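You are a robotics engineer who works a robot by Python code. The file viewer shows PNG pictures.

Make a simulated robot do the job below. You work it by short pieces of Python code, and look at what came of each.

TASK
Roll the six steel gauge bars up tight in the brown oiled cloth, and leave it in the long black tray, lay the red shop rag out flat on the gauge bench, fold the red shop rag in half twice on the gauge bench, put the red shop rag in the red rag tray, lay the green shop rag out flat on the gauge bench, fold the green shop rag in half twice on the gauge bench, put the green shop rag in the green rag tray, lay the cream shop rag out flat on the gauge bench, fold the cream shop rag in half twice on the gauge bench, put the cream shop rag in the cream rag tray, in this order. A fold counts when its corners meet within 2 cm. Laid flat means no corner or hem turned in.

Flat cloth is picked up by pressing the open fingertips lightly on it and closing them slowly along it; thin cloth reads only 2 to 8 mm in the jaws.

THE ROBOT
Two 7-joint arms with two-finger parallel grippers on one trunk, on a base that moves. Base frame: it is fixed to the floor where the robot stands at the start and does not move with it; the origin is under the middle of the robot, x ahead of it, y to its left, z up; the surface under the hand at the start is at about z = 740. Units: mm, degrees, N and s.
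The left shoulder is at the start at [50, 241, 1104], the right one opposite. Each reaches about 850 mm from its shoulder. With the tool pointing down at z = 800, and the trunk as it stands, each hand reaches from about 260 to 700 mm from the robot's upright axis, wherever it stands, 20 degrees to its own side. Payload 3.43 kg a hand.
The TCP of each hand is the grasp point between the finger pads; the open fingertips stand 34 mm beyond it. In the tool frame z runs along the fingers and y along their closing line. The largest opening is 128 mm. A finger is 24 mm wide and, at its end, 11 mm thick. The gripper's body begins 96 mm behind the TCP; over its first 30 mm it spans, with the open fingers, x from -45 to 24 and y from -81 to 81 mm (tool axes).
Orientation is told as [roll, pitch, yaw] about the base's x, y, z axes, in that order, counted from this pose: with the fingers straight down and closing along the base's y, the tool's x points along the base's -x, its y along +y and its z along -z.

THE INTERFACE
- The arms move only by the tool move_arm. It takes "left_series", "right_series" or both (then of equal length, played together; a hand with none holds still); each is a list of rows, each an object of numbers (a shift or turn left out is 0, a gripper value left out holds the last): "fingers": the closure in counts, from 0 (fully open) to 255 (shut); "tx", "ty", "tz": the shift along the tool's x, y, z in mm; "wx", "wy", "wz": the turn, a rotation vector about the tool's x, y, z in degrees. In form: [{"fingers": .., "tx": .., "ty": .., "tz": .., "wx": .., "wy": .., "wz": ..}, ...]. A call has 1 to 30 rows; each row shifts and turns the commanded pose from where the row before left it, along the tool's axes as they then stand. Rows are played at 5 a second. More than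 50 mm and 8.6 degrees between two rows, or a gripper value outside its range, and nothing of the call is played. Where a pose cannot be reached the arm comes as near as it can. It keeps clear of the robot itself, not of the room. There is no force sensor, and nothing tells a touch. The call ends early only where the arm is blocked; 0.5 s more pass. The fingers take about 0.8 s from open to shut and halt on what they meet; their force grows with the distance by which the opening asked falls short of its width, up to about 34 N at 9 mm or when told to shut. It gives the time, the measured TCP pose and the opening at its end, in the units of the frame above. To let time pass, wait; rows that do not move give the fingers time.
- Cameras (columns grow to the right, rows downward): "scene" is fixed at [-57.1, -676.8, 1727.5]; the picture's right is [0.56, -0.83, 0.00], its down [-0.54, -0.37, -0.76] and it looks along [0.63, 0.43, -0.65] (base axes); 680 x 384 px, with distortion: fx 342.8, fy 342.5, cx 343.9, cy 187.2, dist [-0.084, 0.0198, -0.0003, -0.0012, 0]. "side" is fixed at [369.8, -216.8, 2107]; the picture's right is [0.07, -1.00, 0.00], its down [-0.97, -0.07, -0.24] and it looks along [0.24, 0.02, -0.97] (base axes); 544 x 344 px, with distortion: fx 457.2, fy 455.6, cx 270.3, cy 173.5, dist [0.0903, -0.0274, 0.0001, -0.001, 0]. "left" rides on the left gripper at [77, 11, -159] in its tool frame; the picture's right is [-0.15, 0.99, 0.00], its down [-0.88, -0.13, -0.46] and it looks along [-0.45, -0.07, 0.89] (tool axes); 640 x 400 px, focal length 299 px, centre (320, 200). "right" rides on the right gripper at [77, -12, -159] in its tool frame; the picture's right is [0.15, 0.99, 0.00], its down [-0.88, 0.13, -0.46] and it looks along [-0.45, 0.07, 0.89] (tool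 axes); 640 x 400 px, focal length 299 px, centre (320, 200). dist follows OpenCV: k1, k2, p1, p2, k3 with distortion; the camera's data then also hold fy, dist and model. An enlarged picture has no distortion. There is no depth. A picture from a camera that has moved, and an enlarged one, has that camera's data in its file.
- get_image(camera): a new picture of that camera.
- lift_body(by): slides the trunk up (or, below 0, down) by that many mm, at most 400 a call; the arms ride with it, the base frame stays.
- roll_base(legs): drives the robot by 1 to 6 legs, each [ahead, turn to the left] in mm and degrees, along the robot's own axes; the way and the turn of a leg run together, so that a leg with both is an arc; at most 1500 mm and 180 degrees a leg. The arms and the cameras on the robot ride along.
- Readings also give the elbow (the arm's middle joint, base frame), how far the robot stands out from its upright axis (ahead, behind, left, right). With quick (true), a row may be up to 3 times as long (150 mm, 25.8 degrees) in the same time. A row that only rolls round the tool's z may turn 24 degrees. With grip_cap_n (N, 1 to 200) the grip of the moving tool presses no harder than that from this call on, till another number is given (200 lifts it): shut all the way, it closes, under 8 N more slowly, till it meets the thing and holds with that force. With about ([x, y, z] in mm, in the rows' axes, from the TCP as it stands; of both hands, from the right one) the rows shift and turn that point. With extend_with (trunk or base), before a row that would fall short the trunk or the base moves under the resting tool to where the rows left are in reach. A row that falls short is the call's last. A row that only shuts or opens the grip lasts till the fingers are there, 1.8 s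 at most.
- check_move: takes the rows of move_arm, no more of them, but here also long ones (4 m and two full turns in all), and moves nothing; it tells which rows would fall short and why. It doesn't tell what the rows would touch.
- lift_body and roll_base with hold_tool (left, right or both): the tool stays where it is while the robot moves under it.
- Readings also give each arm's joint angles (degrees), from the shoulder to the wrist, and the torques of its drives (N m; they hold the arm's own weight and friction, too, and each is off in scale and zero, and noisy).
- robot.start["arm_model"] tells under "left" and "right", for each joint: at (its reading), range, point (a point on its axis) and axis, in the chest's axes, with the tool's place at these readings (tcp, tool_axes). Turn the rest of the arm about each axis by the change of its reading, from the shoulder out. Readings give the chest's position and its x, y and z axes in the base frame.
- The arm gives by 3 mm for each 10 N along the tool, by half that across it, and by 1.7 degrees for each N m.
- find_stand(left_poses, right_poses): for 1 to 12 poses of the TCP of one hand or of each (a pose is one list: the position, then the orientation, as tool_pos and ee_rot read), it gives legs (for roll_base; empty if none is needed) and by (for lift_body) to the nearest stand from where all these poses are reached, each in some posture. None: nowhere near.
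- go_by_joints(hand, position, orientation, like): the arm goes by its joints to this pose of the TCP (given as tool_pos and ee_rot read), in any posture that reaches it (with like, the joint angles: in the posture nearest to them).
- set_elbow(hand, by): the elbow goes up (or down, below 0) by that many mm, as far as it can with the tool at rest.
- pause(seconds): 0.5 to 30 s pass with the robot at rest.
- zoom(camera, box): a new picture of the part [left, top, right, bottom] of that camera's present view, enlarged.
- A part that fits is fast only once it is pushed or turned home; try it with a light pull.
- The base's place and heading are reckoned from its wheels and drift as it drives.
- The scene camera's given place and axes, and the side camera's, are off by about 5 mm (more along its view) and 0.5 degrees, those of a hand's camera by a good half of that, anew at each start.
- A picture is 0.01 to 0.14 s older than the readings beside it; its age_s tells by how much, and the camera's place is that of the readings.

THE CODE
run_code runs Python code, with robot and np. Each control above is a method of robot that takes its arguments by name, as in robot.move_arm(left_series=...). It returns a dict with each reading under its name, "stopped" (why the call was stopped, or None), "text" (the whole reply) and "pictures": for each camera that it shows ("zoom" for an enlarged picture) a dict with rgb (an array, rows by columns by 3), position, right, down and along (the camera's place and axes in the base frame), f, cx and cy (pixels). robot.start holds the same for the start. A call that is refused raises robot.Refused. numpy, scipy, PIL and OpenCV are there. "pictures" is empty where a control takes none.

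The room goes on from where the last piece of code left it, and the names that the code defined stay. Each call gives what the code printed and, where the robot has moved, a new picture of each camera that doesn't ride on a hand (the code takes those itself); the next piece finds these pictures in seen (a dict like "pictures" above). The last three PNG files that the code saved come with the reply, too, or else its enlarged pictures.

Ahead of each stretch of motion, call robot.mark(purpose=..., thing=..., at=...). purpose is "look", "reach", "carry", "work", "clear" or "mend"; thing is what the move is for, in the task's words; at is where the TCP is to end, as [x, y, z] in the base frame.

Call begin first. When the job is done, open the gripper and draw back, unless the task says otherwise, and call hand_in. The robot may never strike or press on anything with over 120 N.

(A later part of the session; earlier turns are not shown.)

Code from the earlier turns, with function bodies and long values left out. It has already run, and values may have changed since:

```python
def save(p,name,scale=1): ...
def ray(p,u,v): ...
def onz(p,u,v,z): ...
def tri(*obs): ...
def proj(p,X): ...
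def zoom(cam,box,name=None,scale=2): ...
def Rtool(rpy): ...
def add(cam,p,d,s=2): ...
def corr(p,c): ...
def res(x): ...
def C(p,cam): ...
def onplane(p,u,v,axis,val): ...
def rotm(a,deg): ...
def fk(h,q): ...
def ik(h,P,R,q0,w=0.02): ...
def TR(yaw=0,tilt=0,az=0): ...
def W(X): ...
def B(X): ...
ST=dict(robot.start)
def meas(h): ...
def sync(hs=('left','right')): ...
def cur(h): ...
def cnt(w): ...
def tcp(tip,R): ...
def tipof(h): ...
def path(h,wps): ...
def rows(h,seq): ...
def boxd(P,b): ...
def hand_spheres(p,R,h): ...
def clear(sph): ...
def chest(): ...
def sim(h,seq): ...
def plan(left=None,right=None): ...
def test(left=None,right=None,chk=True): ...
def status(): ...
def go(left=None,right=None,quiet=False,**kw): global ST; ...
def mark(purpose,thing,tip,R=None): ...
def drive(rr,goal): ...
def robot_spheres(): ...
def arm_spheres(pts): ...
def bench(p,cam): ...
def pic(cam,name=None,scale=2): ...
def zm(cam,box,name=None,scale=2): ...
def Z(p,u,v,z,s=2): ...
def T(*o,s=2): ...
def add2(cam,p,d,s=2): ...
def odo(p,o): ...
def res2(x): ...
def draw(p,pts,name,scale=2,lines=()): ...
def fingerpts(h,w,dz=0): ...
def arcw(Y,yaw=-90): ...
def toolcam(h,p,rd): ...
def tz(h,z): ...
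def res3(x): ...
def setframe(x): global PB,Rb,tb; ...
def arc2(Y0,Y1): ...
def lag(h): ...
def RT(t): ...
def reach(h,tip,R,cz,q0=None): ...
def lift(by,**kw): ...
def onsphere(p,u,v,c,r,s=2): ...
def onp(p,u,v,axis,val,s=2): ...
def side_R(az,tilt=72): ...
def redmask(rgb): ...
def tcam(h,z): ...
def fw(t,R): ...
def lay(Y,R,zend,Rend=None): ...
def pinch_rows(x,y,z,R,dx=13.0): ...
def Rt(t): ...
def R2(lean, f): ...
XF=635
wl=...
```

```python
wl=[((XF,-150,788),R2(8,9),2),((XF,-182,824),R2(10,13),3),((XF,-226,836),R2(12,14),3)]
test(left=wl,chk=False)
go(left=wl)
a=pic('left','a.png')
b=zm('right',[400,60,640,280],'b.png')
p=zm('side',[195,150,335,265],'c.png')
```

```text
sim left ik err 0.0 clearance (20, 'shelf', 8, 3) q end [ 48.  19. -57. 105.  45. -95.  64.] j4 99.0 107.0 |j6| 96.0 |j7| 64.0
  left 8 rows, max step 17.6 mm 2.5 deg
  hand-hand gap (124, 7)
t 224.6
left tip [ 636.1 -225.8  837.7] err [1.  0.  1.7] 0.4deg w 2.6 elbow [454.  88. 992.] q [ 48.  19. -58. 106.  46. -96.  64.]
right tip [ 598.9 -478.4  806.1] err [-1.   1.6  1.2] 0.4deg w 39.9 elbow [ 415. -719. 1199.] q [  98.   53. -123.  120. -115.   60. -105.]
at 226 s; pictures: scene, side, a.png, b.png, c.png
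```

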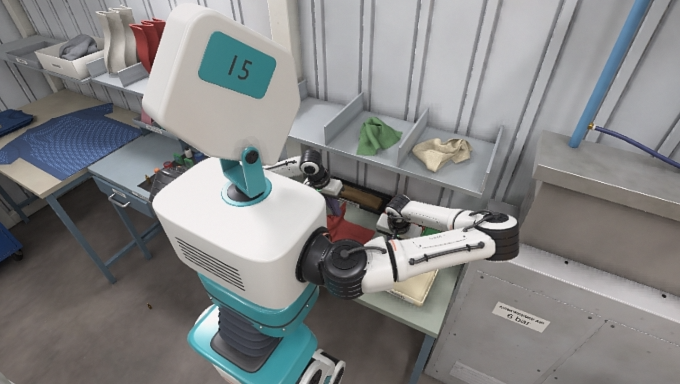

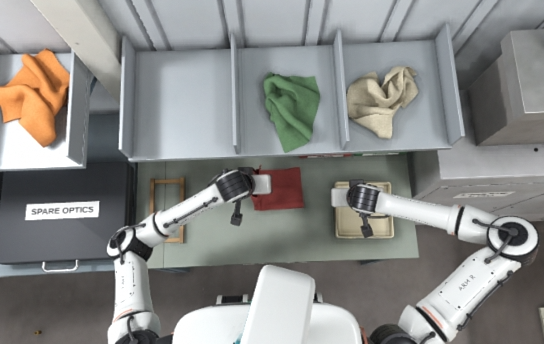

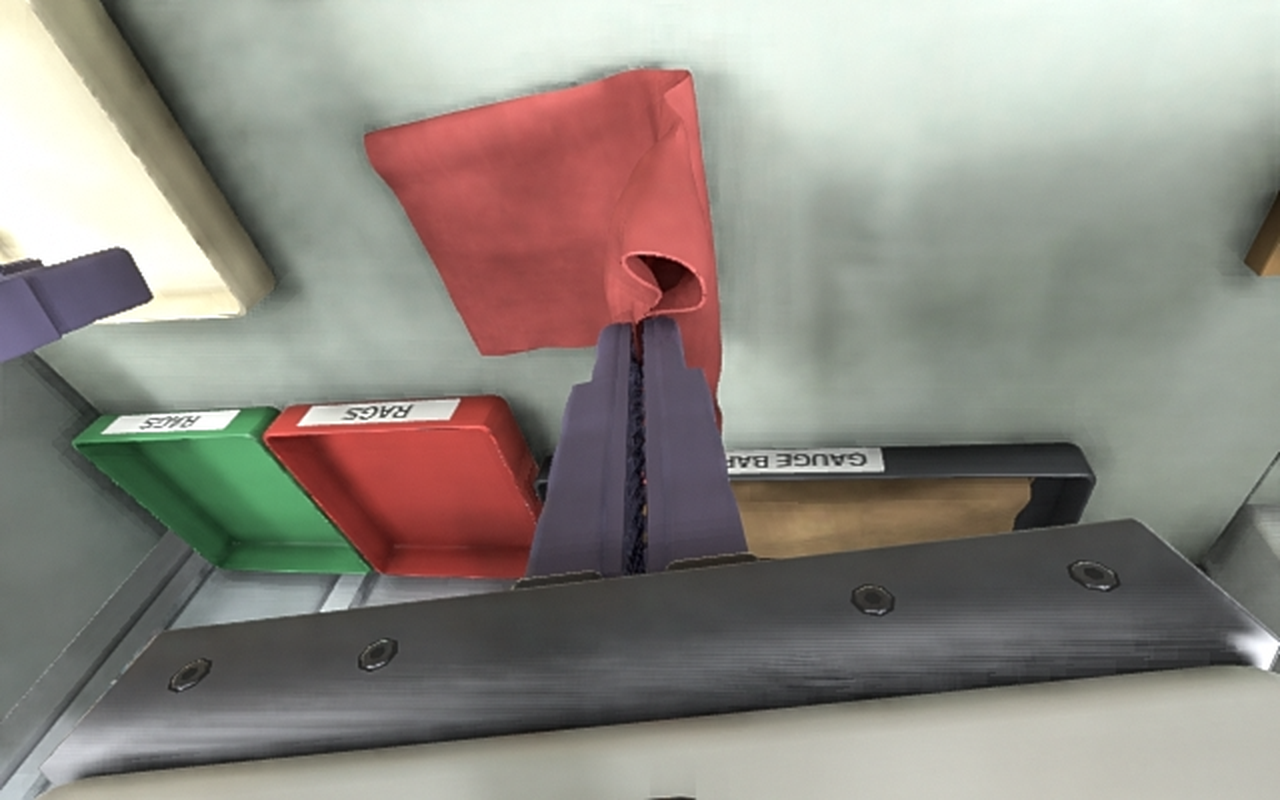

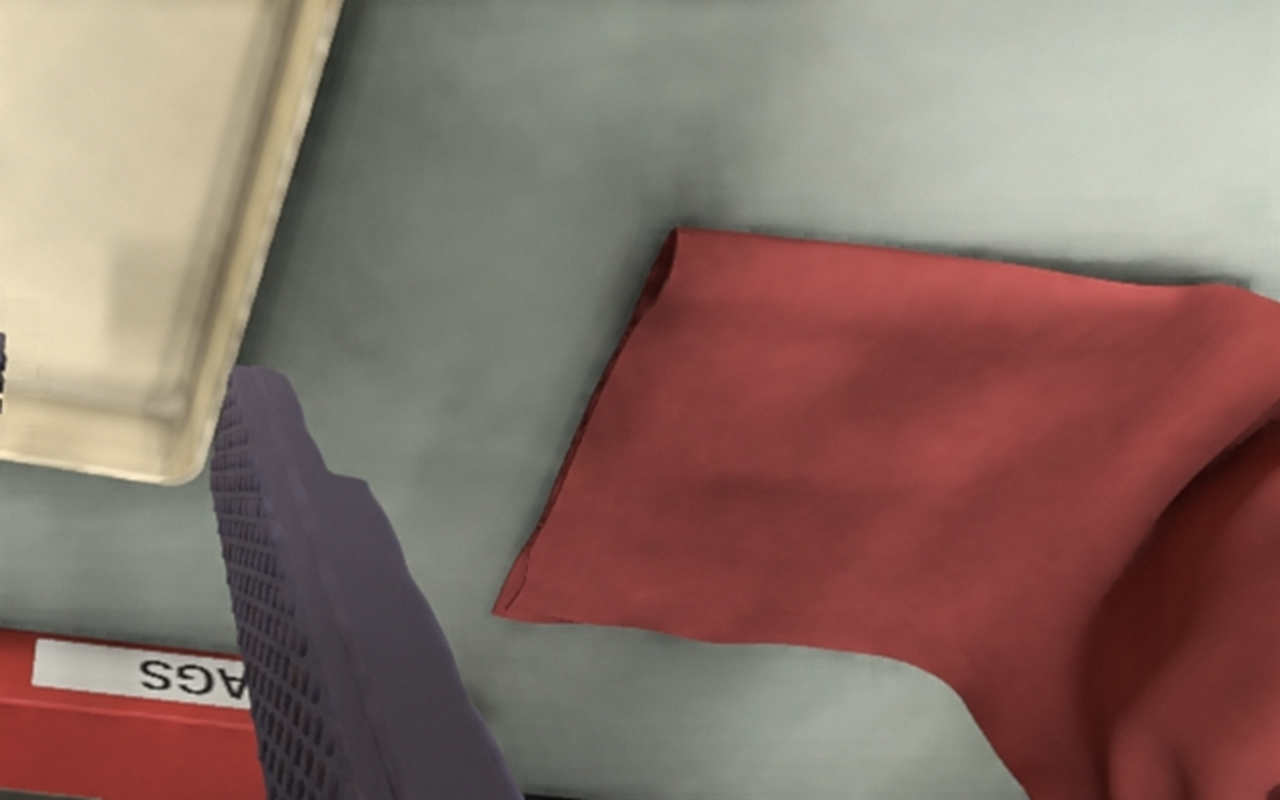

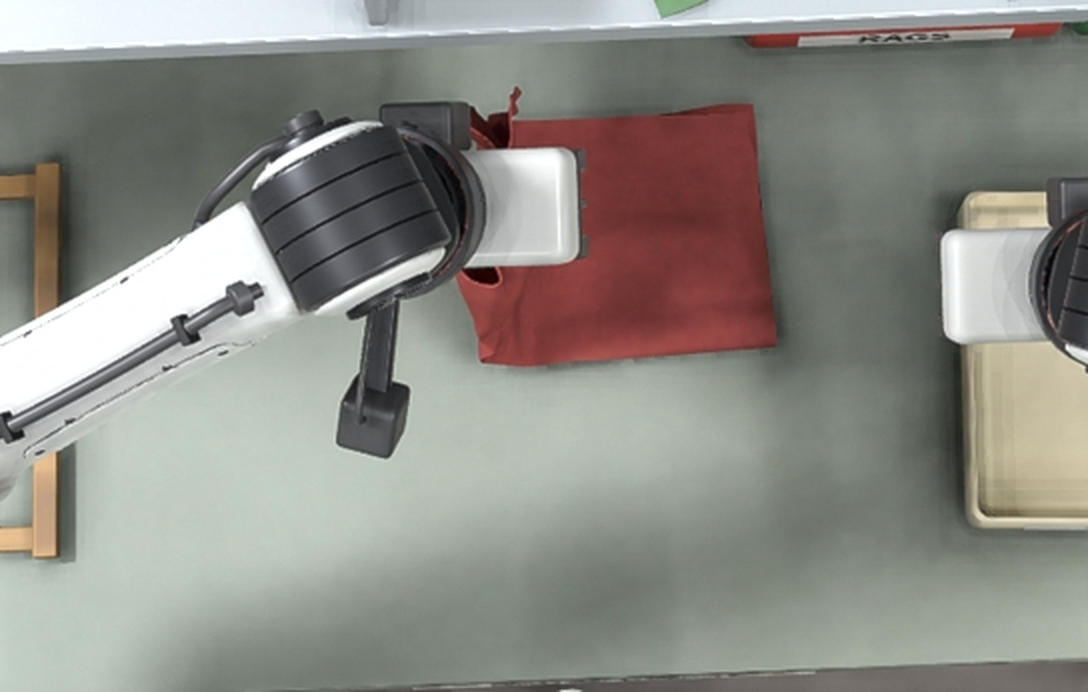

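```python
s=zm('scene',[300,170,400,240],'a.png')
b=zm('right',[520,200,640,340],'b.png')
print([Z(p,*uv,750) for uv in [(482,361),(460,285),(470,120)]], Z(a,690,70,750), Z(p,517,88,835))
```

```text
[array([ 572.8, -209.4,  750. ]), array([ 612.2, -199.3,  750. ]), array([ 698.6, -206.7,  750. ])] [ 571.1 -209.2  750. ] [ 691.6 -233.   835. ]
at 226 s; pictures: a.png, b.png
```

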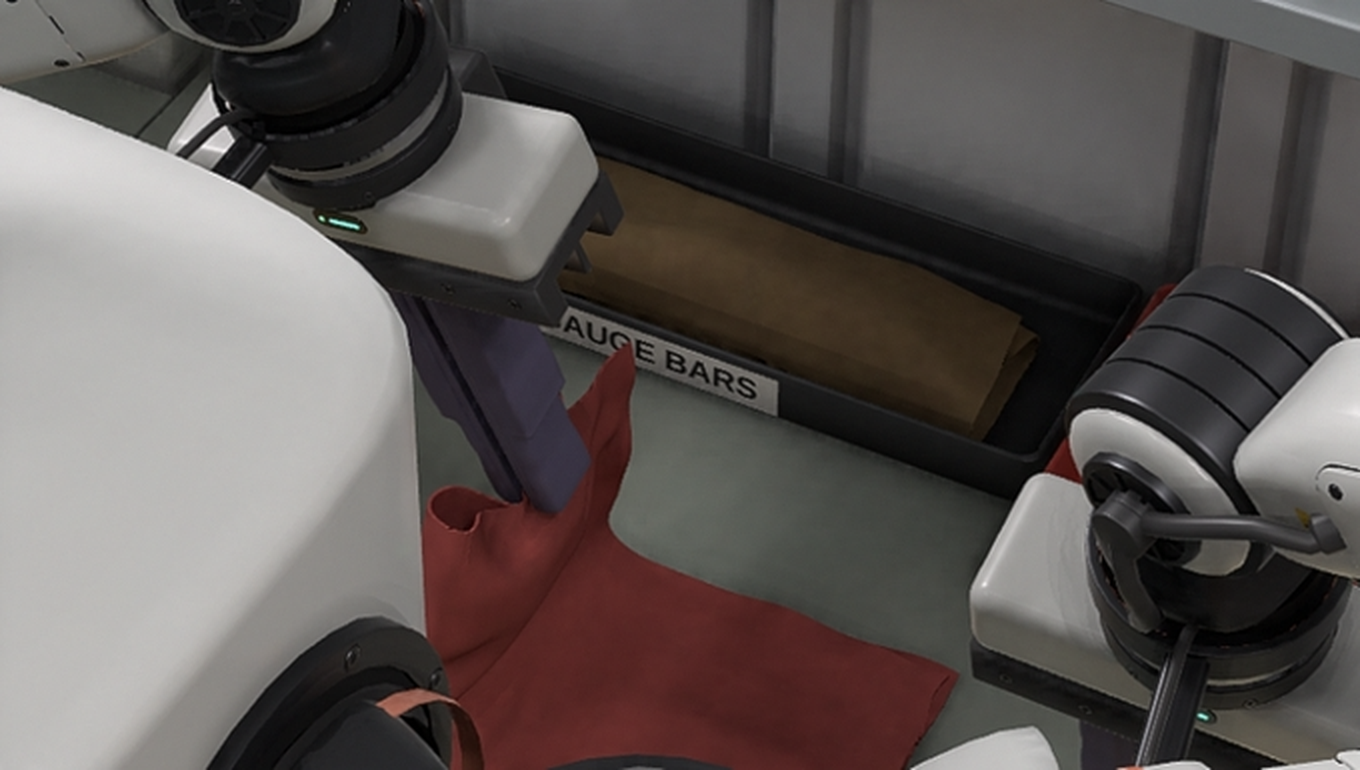

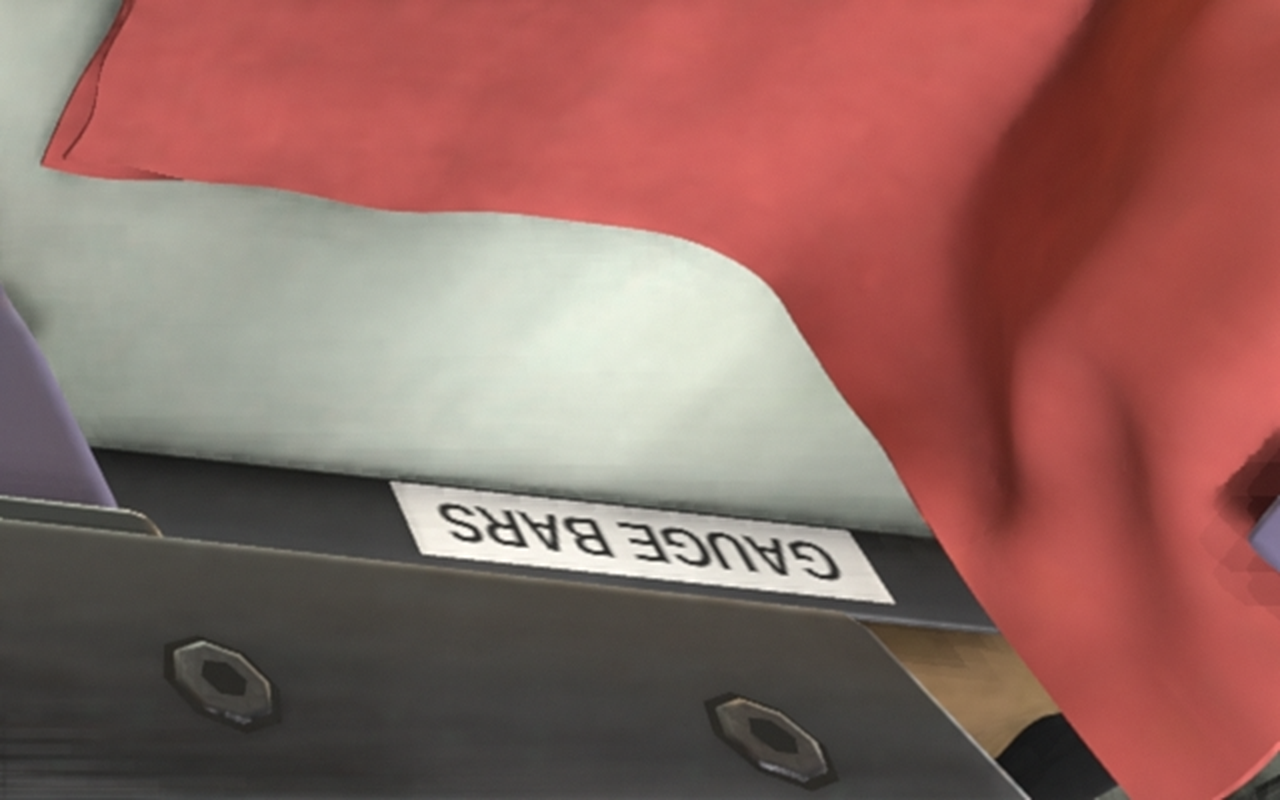

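```python
wl=[((XF+1,-262,814),R2(10,12),3),((XF+2,-296,780),R2(8,7),4),((XF+2,-316,758),R2(6,3),3)]
test(left=wl,chk=True)
go(left=wl)
a=pic('left','a.png')
b=zm('right',[400,90,640,280],'b.png')
s=zm('scene',[300,170,400,240],'c.png')
```

```text
sim left ik err 0.0 clearance (20, 'shelf', 8, 3) q end [ 52.  -3. -64.  71.  45. -92.  61.] j4 71.0 103.0 |j6| 95.0 |j7| 66.0
  left 10 rows, max step 16.2 mm 1.5 deg
  hand-hand gap (41, 9)
   every row is in reach
t 227.9
left tip [ 637.1 -317.2  759.8] err [ 0.3 -1.2  1.8] 0.3deg w 2.6 elbow [463. -33. 998.] q [ 51.  -3. -64.  71.  44. -92.  61.]
right tip [ 598.8 -478.3  806.3] err [-1.1  1.7  1.4] 0.4deg w 39.9 elbow [ 414. -718. 1200.] q [  98.   53. -123.  120. -115.   60. -105.]
at 228 s; pictures: scene, side, a.png, b.png, c.png
```

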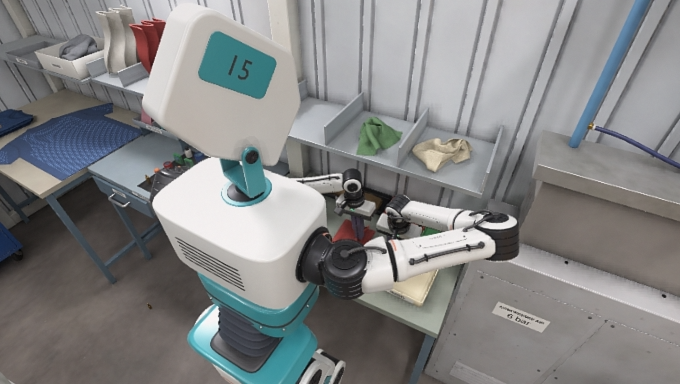

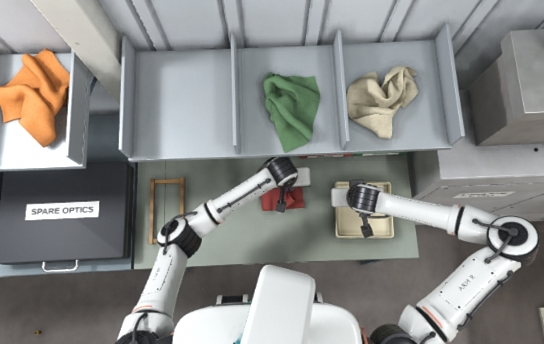

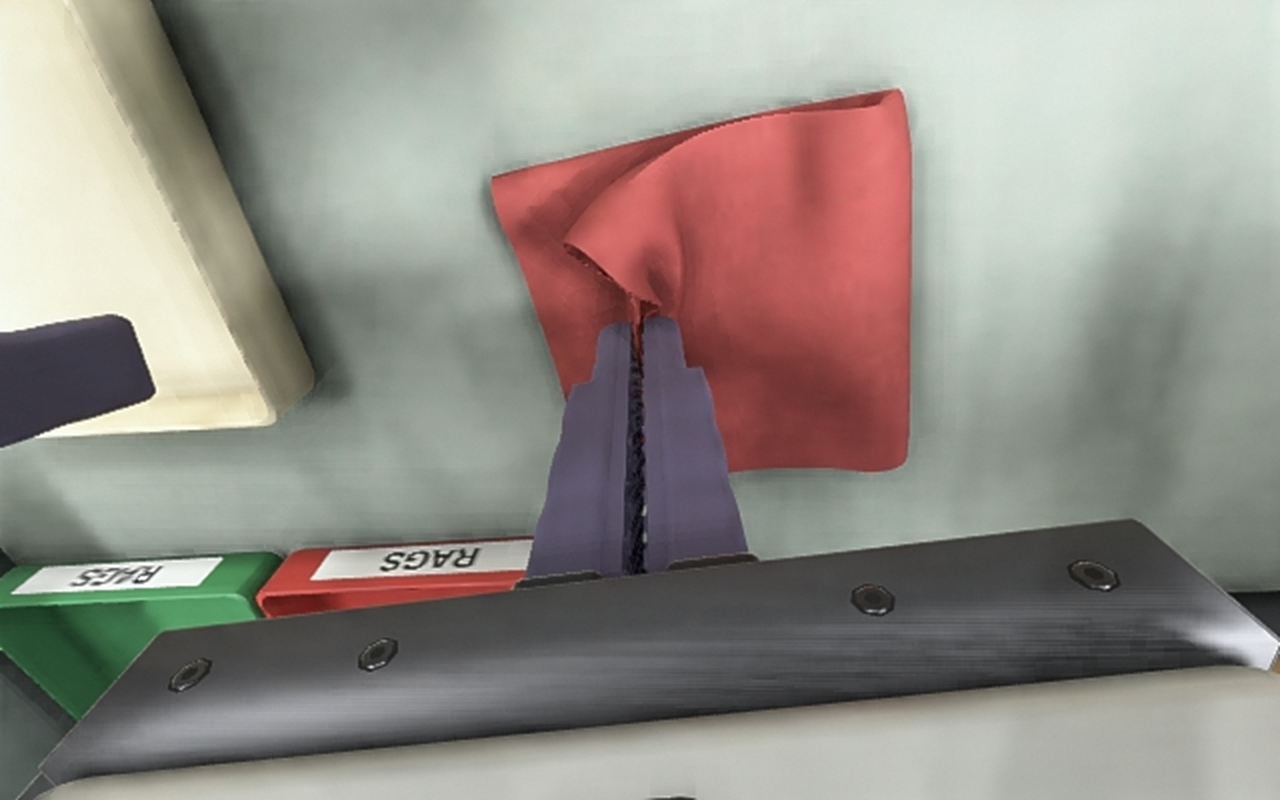

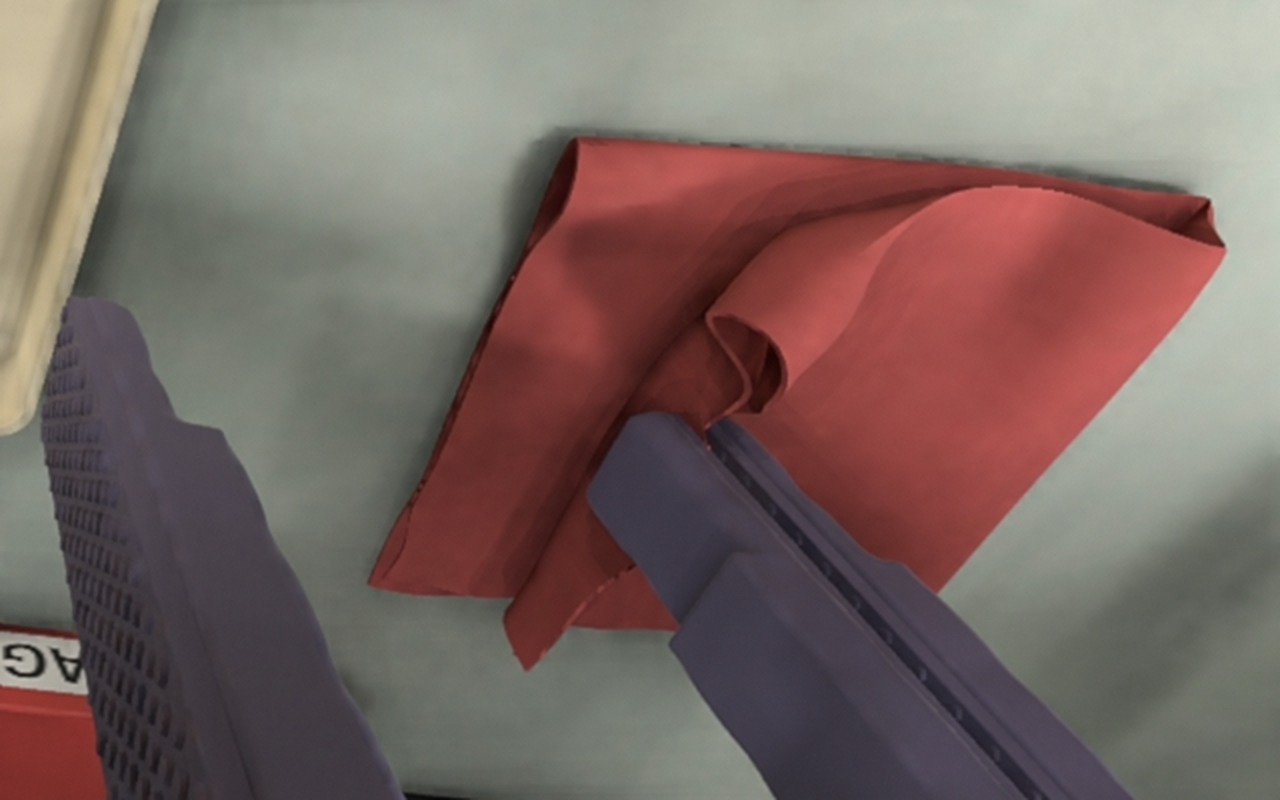

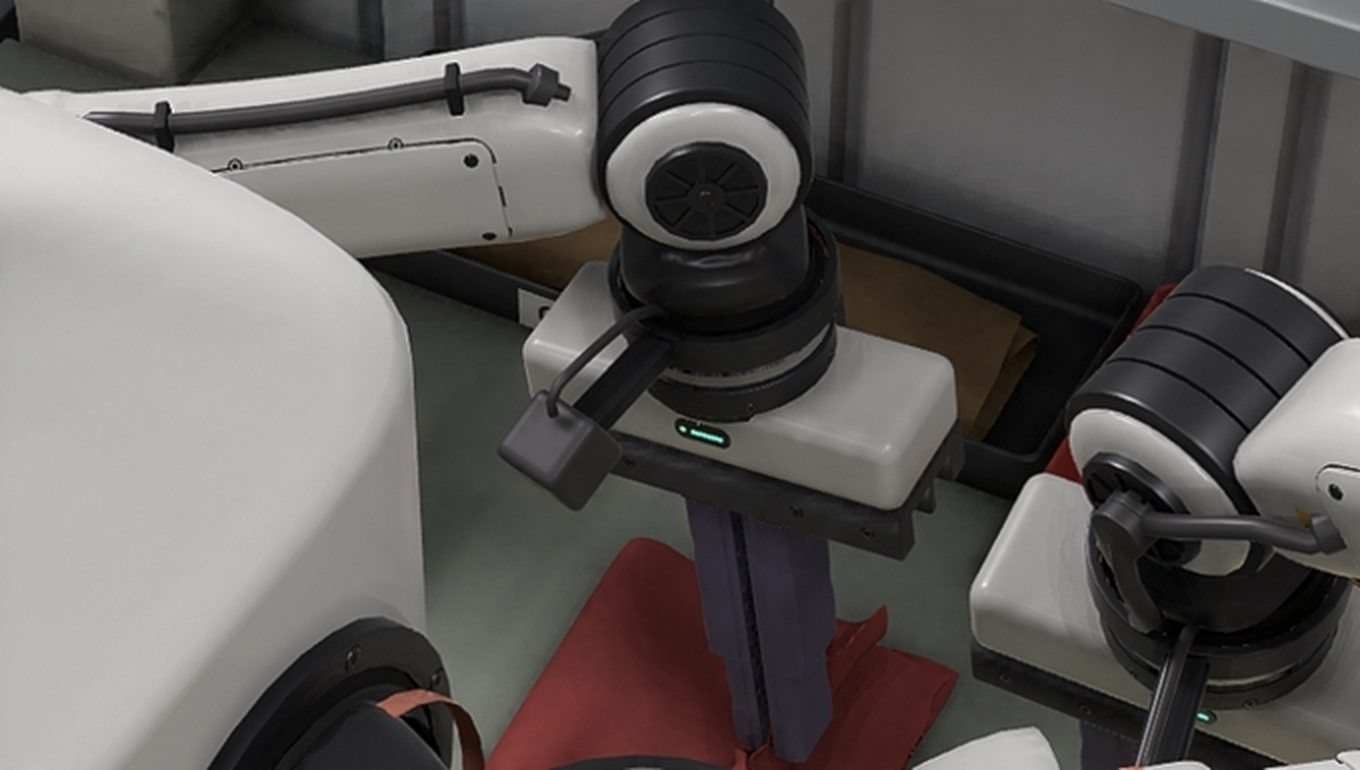

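```python
print('spine',[Z(a,*uv,750) for uv in [(902,95),(911,160),(912,300),(909,455)]])
print('spine tri near',T((a,902,92),(b,1211,200)))
print('right edge',Z(a,492,177,746),Z(b,578,139,746),Z(b,368,583,741))
print('tube end',T((a,565,245),(b,707,317)))
print('far corner top',T((b,527,668),(s,885,606)))
p=zm('side',[245,155,325,220],'c.png')
```

```text
spine [array([ 570.4, -232.9,  750. ]), array([ 588.1, -229.5,  750. ]), array([ 632.2, -226.6,  750. ]), array([ 695.2, -223.9,  750. ])]
spine tri near (array([ 569.7, -231.7,  745.6]), array([0.4, 0.4]))
right edge [ 575.2 -357.4  746. ] [ 575.2 -357.4  746. ] [ 703.8 -350.3  741. ]
tube end (array([ 594.2, -331.8,  771.6]), array([0.7, 0.7]))
far corner top (array([ 680.8, -333.2,  786.8]), array([0.7, 0.7]))
at 228 s; pictures: c.png
```

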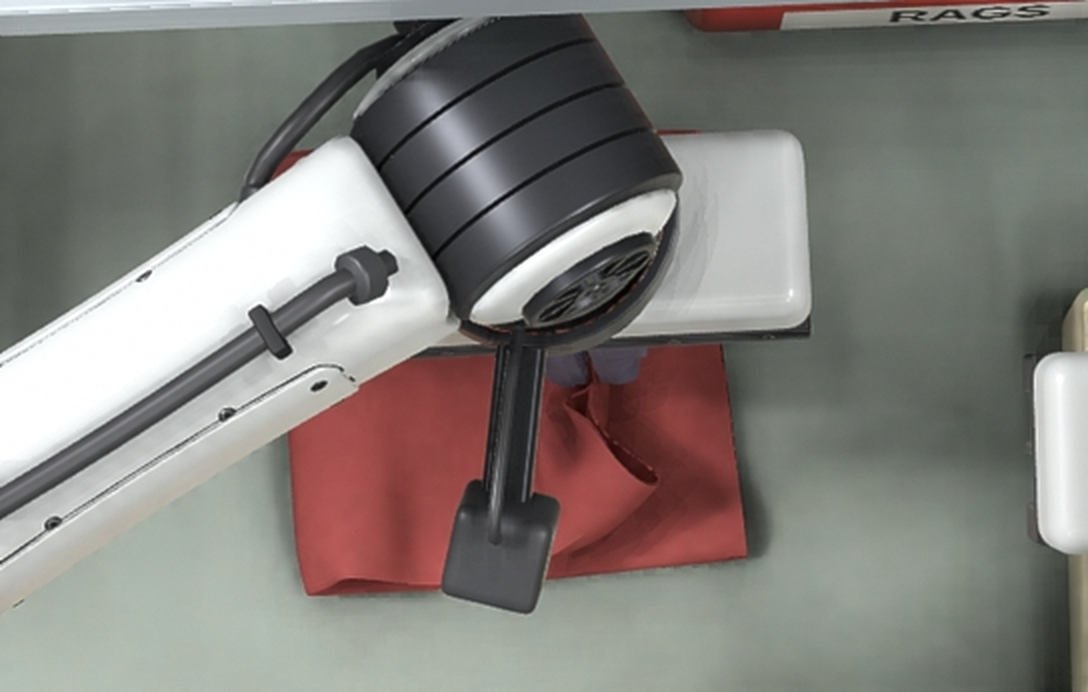

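```python
wl=[((639,-323,755),R2(6,3),2),(None,None,1),((639,-324,757),R2(6,3),3,[15,35,55]),((636,-316,785),R2(6,8),3,55)]
test(left=wl,chk=False)
mark('work','red shop rag',(639,-323,755))
go(left=wl)
a=zm('left',[200,20,500,240],'a.png')
b=zm('right',[400,90,640,280],'b.png')
s=zm('scene',[300,170,400,240],'c.png')
```

```text
sim left ik err 0.0 clearance (24, 'shelf', 8, 8) q end [ 51.  -1. -64.  79.  41. -94.  65.] j4 68.0 79.0 |j6| 94.0 |j7| 65.0
  left 9 rows, max step 13.2 mm 1.7 deg
  hand-hand gap (22, 8)
t 230.5
left tip [ 636.8 -315.2  787.7] err [0.7 0.9 2.7] 0.2deg w 54.7 elbow [468. -23. 996.] q [ 51.  -1. -64.  80.  41. -95.  66.]
right tip [ 598.8 -478.4  806.2] err [-1.1  1.6  1.3] 0.4deg w 39.9 elbow [ 414. -718. 1200.] q [  98.   53. -123.  120. -115.   60. -105.]
at 231 s; pictures: scene, side, a.png, b.png, c.png
```

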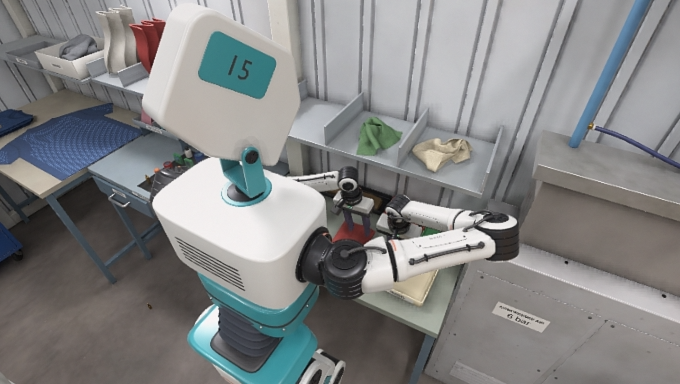

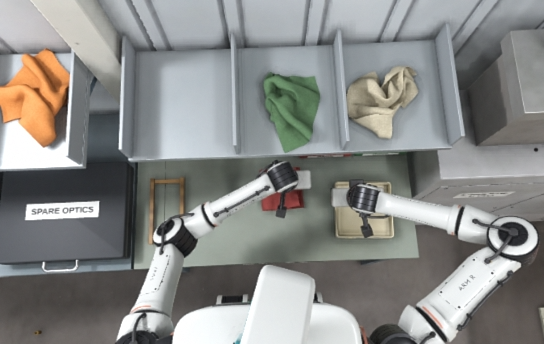

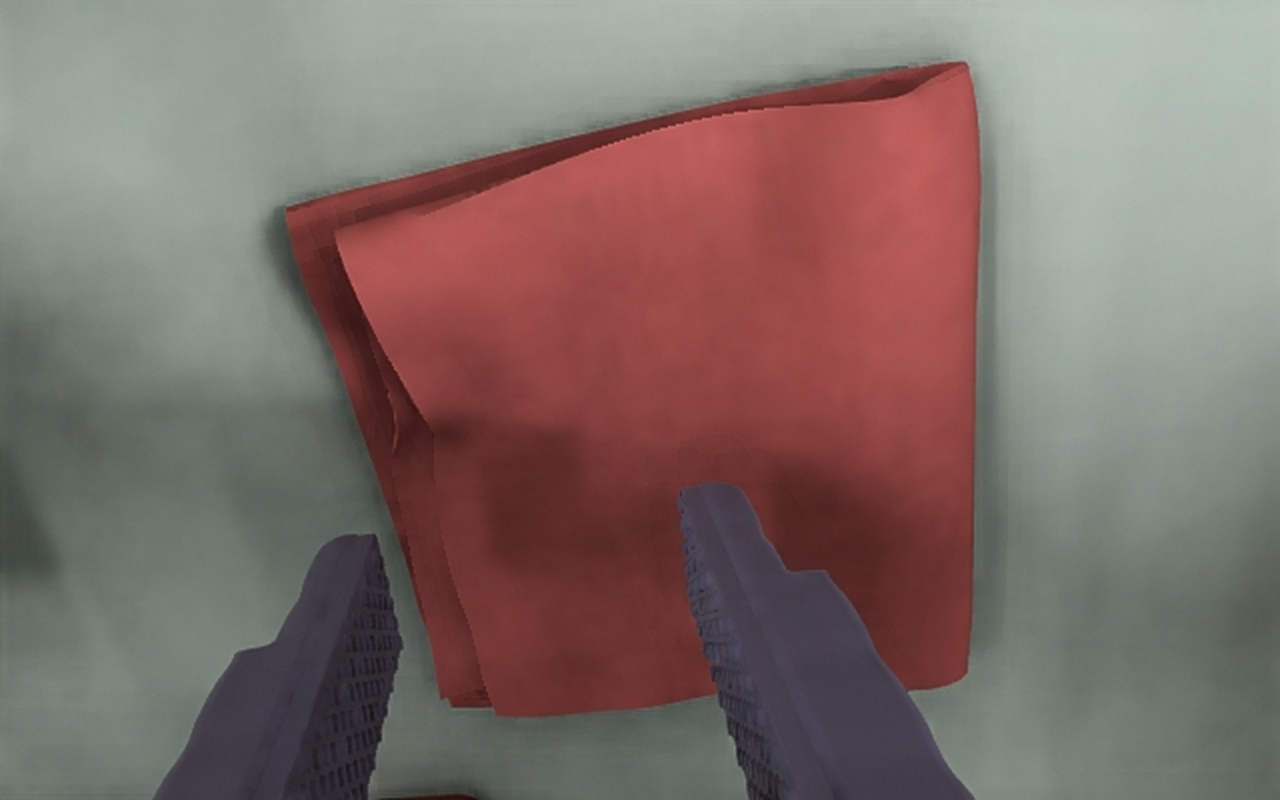

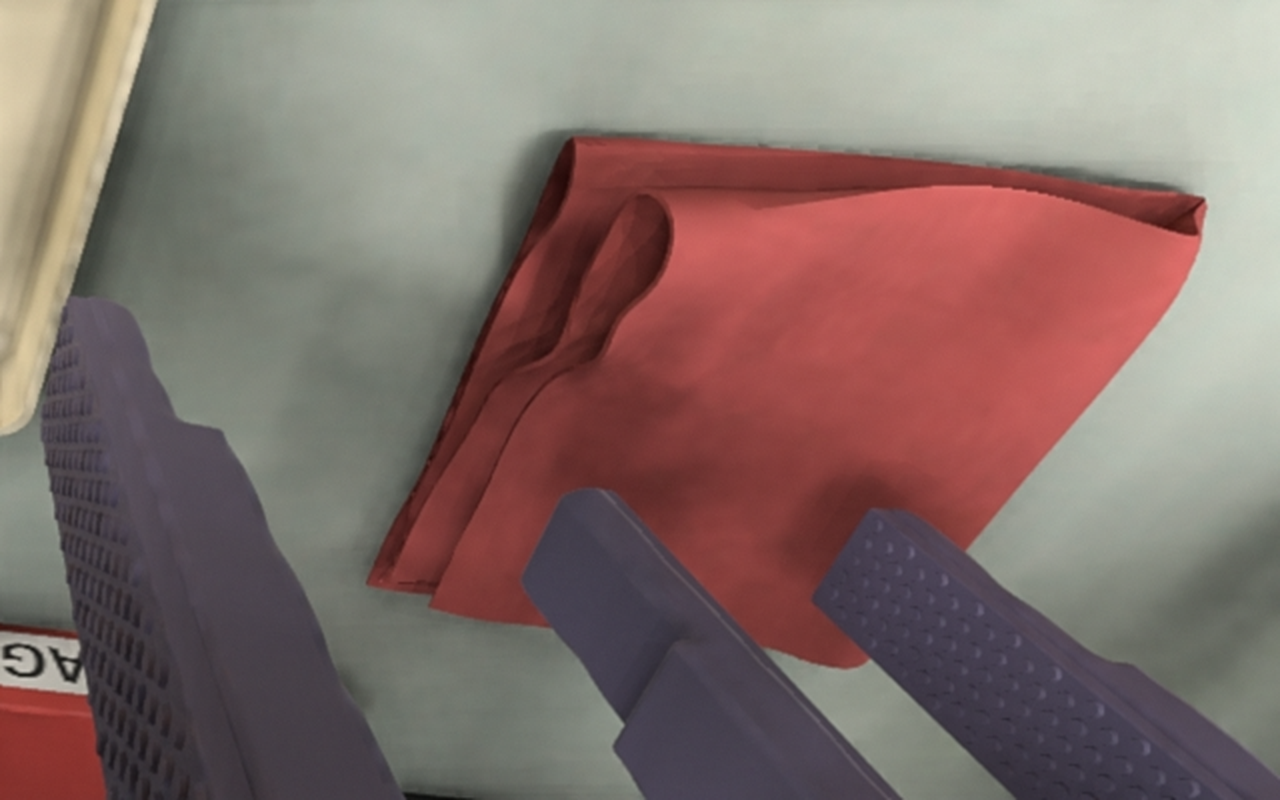

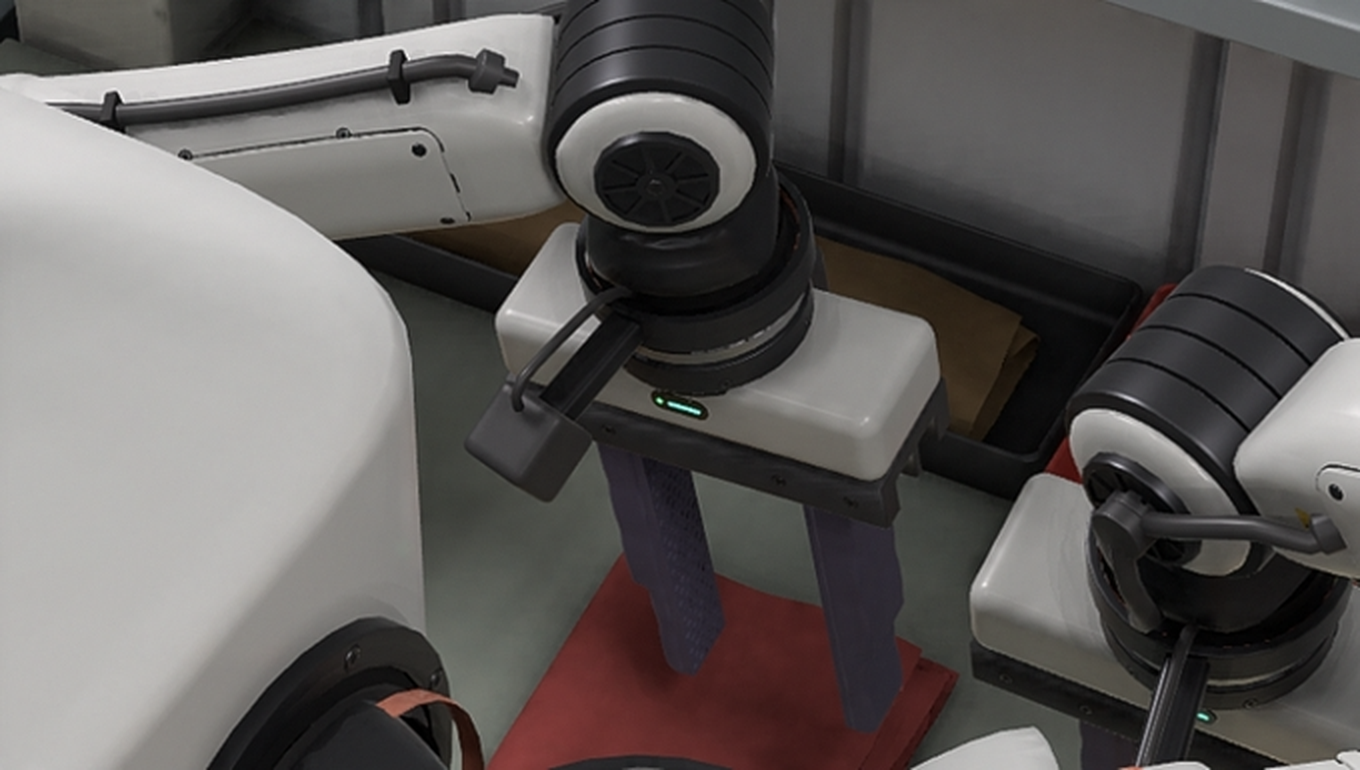

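```python
c1=T((a,441,698),(b,367,583));c4=T((a,496,715),(b,430,606));print('bottom',c1,'top',c4,np.linalg.norm(c1[0]-c4[0]))
print(T((b,430,606),(s,921,652)),T((b,367,583),(s,958,674)))
n1=T((a,286,209),(b,573,139));n4=T((a,335,232),(b,645,195));print('near',n1,n4,np.linalg.norm(n1[0]-n4[0]))
print('spine',[Z(a,*uv,749) for uv in [(968,66),(980,170),(975,450),(966,675)]])
z1=zm('left',[280,190,340,230],'a.png'); z2=zm('right',[455,205,510,245],'b.png')
```

```text
bottom (array([ 698.7, -353.3,  745.3]), array([0.7, 0.7])) top (array([ 699.6, -338.2,  751.4]), array([0.3, 0.3])) 16.311728197157272
(array([ 691.4, -343.6,  759.4]), array([0.2, 0.2])) (array([ 695.4, -356.2,  750.4]), array([0.5, 0.5]))
near (array([ 575.9, -357.9,  745. ]), array([0.2, 0.2])) (array([ 579.3, -346.1,  756.6]), array([0.2, 0.2])) 16.91084730488707
spine [array([ 569.7, -232.8,  749. ]), array([ 586.8, -229.7,  749. ]), array([ 641.8, -226.8,  749. ]), array([ 700.4, -224.8,  749. ])]
at 231 s; pictures: a.png, b.png
```

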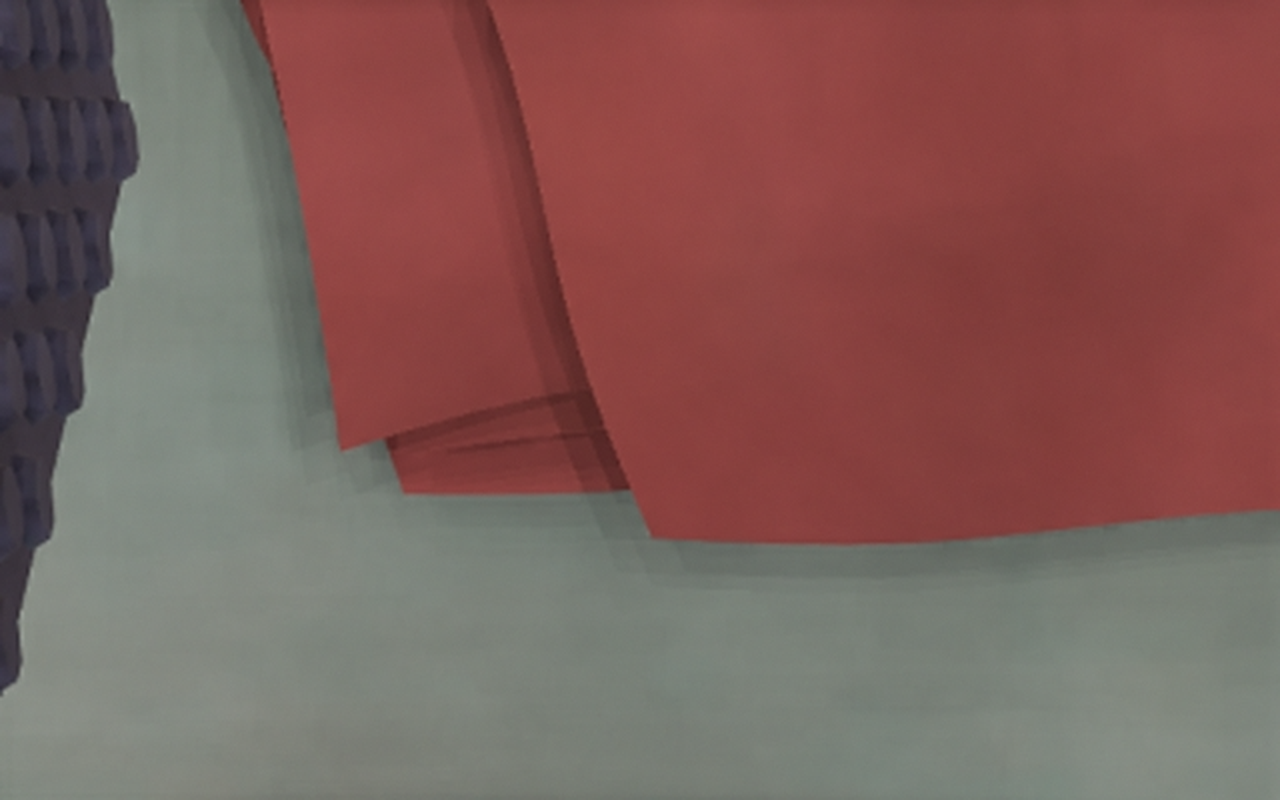

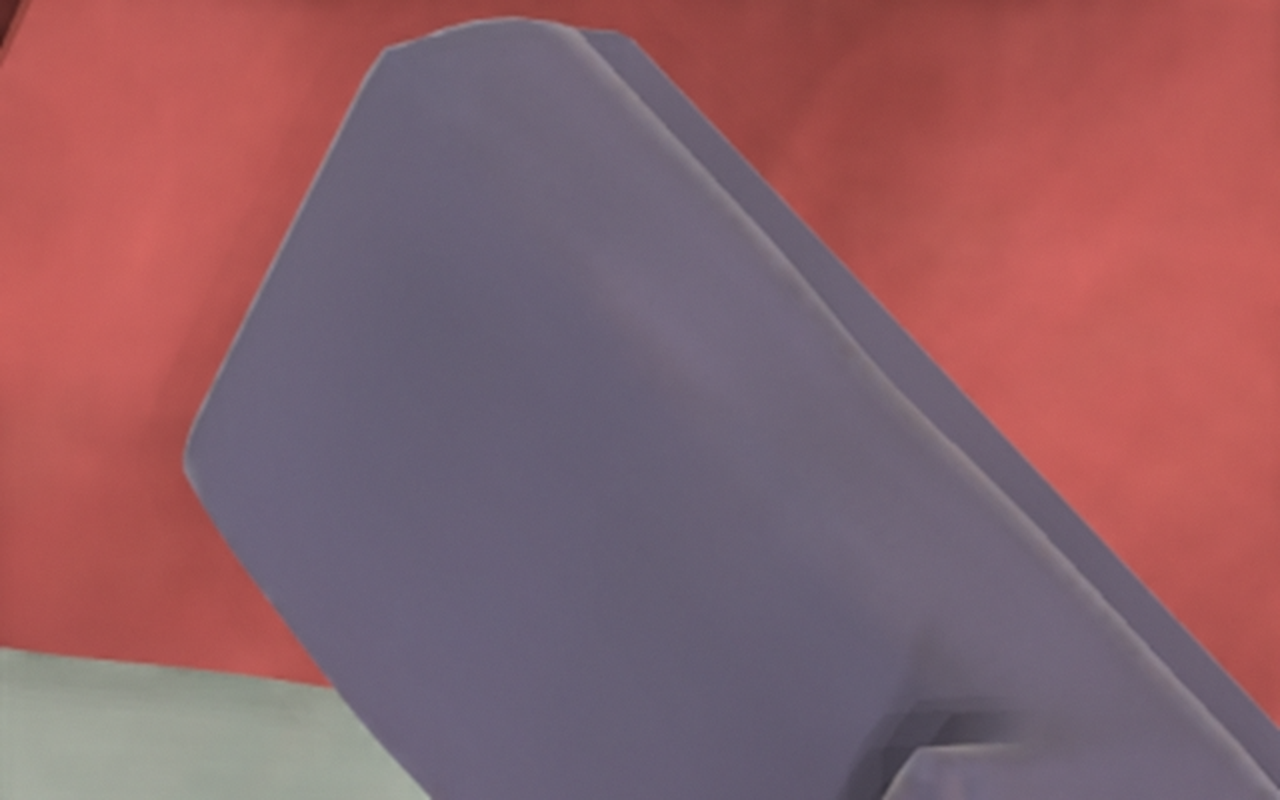

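```python
z2=zm('right',[410,212,458,242],'b.png')
z3=zm('scene',[355,220,385,240],'c.png')
```

```text
at 231 s; pictures: b.png, c.png
```

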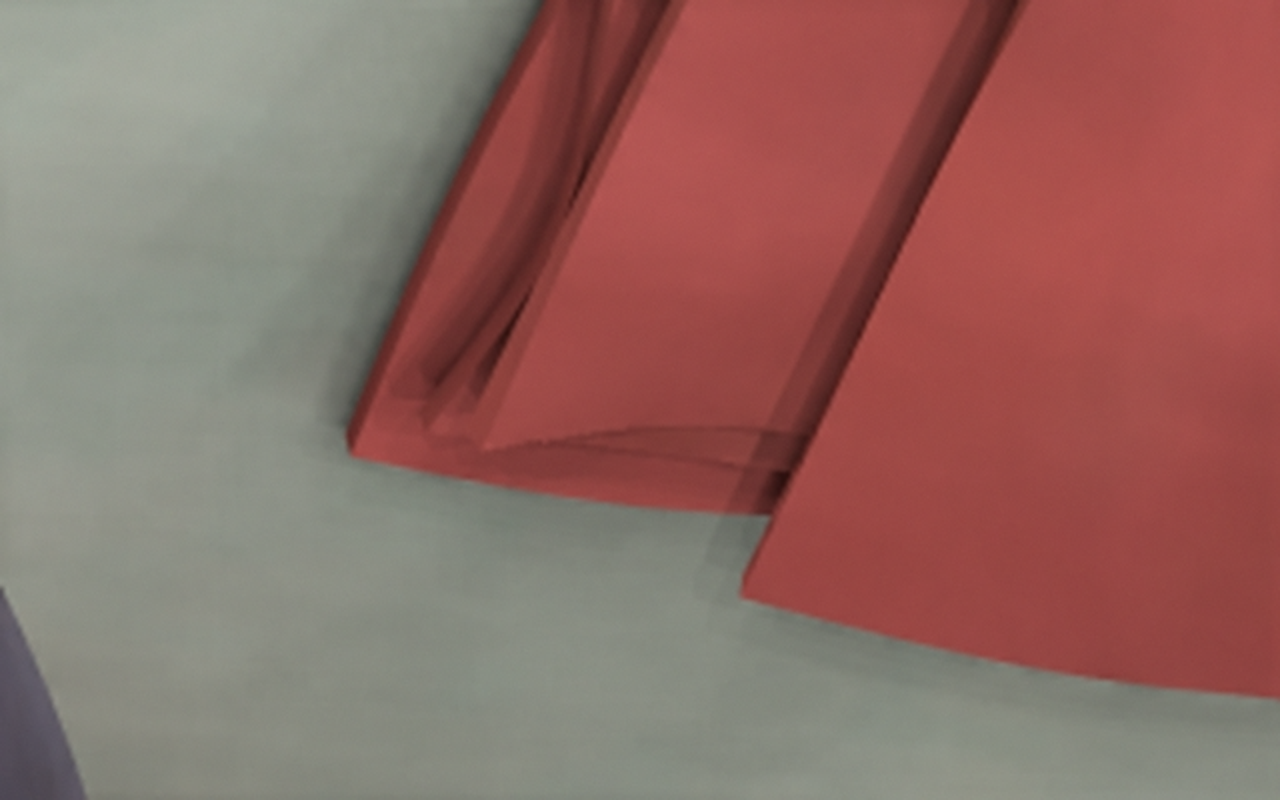

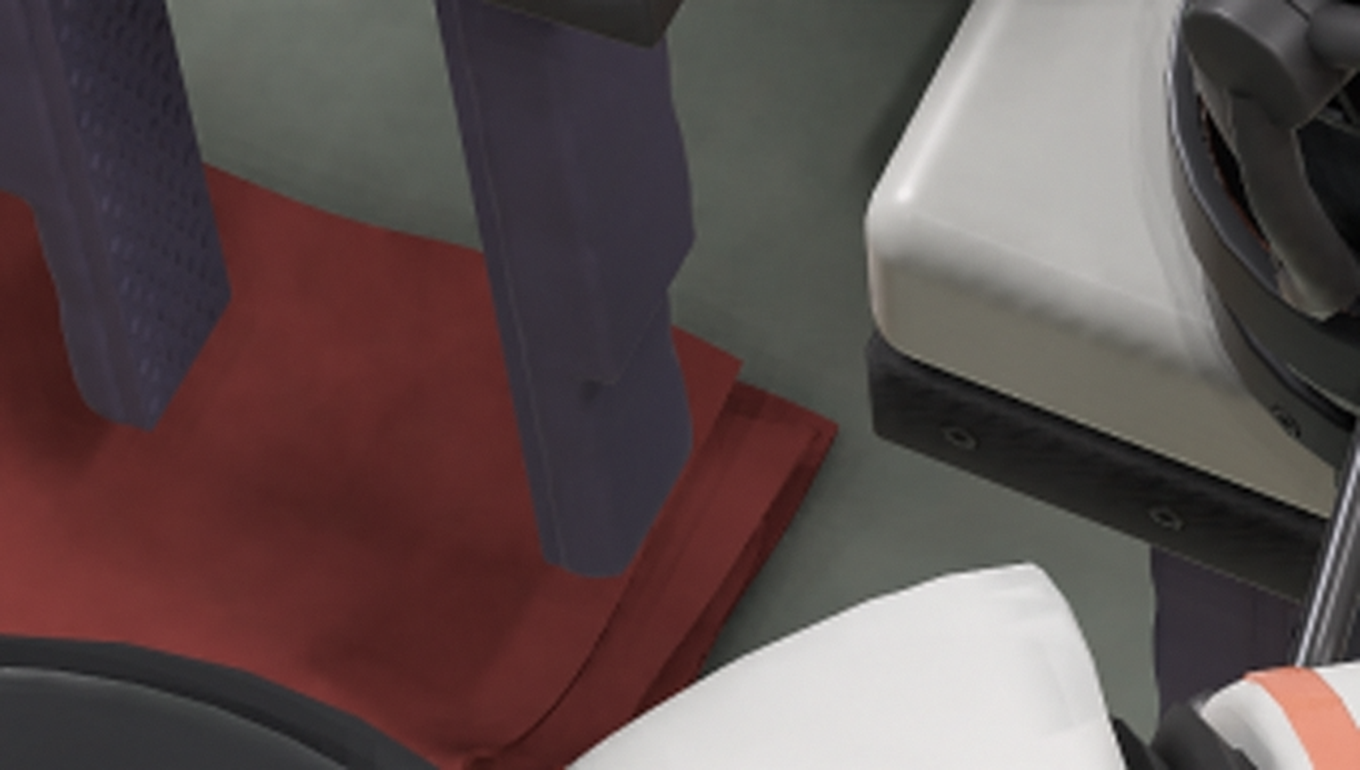

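```python
L1=T((z1,404,493),(z2,351,456));L3=T((z1,342,451),(z2,486,450));L4=T((z1,652,539),(z2,743,597))
print(L1,L3,L4,np.linalg.norm(L1[0]-L4[0]),np.linalg.norm(L3[0]-L4[0]))
```

```text
(array([ 702.8, -351.5,  743.2]), array([0.2, 0.2])) (array([ 693.7, -351.3,  751.4]), array([0.2, 0.2])) (array([ 700.3, -338.1,  751.3]), array([0.2, 0.2])) 15.851751276146256 14.745313371167443
at 231 s; pictures: none, as the robot has not moved
```

```python
wl=[((610,-240,815),R2(6,10),3),((530,-10,850),R2(0,10),7,40)]
test(left=wl,chk=False)
mark('clear','red shop rag',(530,-10,850))
go(left=wl)
robot.mark(purpose='reach',thing='red shop rag',at=list(ST['right_tool_pos']) if 'right_tool_pos' in ST else [0,0,0]) if False else mark('reach','red shop rag',(640,-245,745))
r=robot.set_elbow(hand='right',by=-160); print(r['stopped']); ST.update(r); status()
p=zm('side',[245,155,325,220],'c.png')
```

```text
sim left ik err 0.0 clearance (24, 'shelf', 8, 0) q end [  36.   55.  -45.  135.   58. -102.   63.] j4 86.0 135.0 |j6| 106.0 |j7| 68.0
  left 10 rows, max step 42.9 mm 0.9 deg
  hand-hand gap (35, 0)
t 233.0
left tip [530.7 -10.  852.6] err [0.7 0.  2.6] 0.2deg w 39.5 elbow [ 354.  259. 1068.] q [ 45.  59. -55. 135.  62. -97.  66.]
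right tip [ 598.8 -478.4  806.2] err [-1.1  1.6  1.3] 0.4deg w 39.9 elbow [ 415. -722. 1199.] q [  98.   53. -123.  120. -115.   60. -105.]
None
left tip [530.9 -10.5 853. ] err [ 0.9 -0.4  3. ] 0.2deg w 39.5 elbow [ 354.  256. 1063.] q [ 45.  59. -55. 135.  62. -98.  66.]
right tip [ 599.  -478.4  806.4] err [-0.9  1.5  1.5] 0.4deg w 39.9 elbow [ 358. -719. 1039.] q [  42.   53.  -56.  121. -128.   90. -123.]
at 235 s; pictures: scene, side, c.png
```

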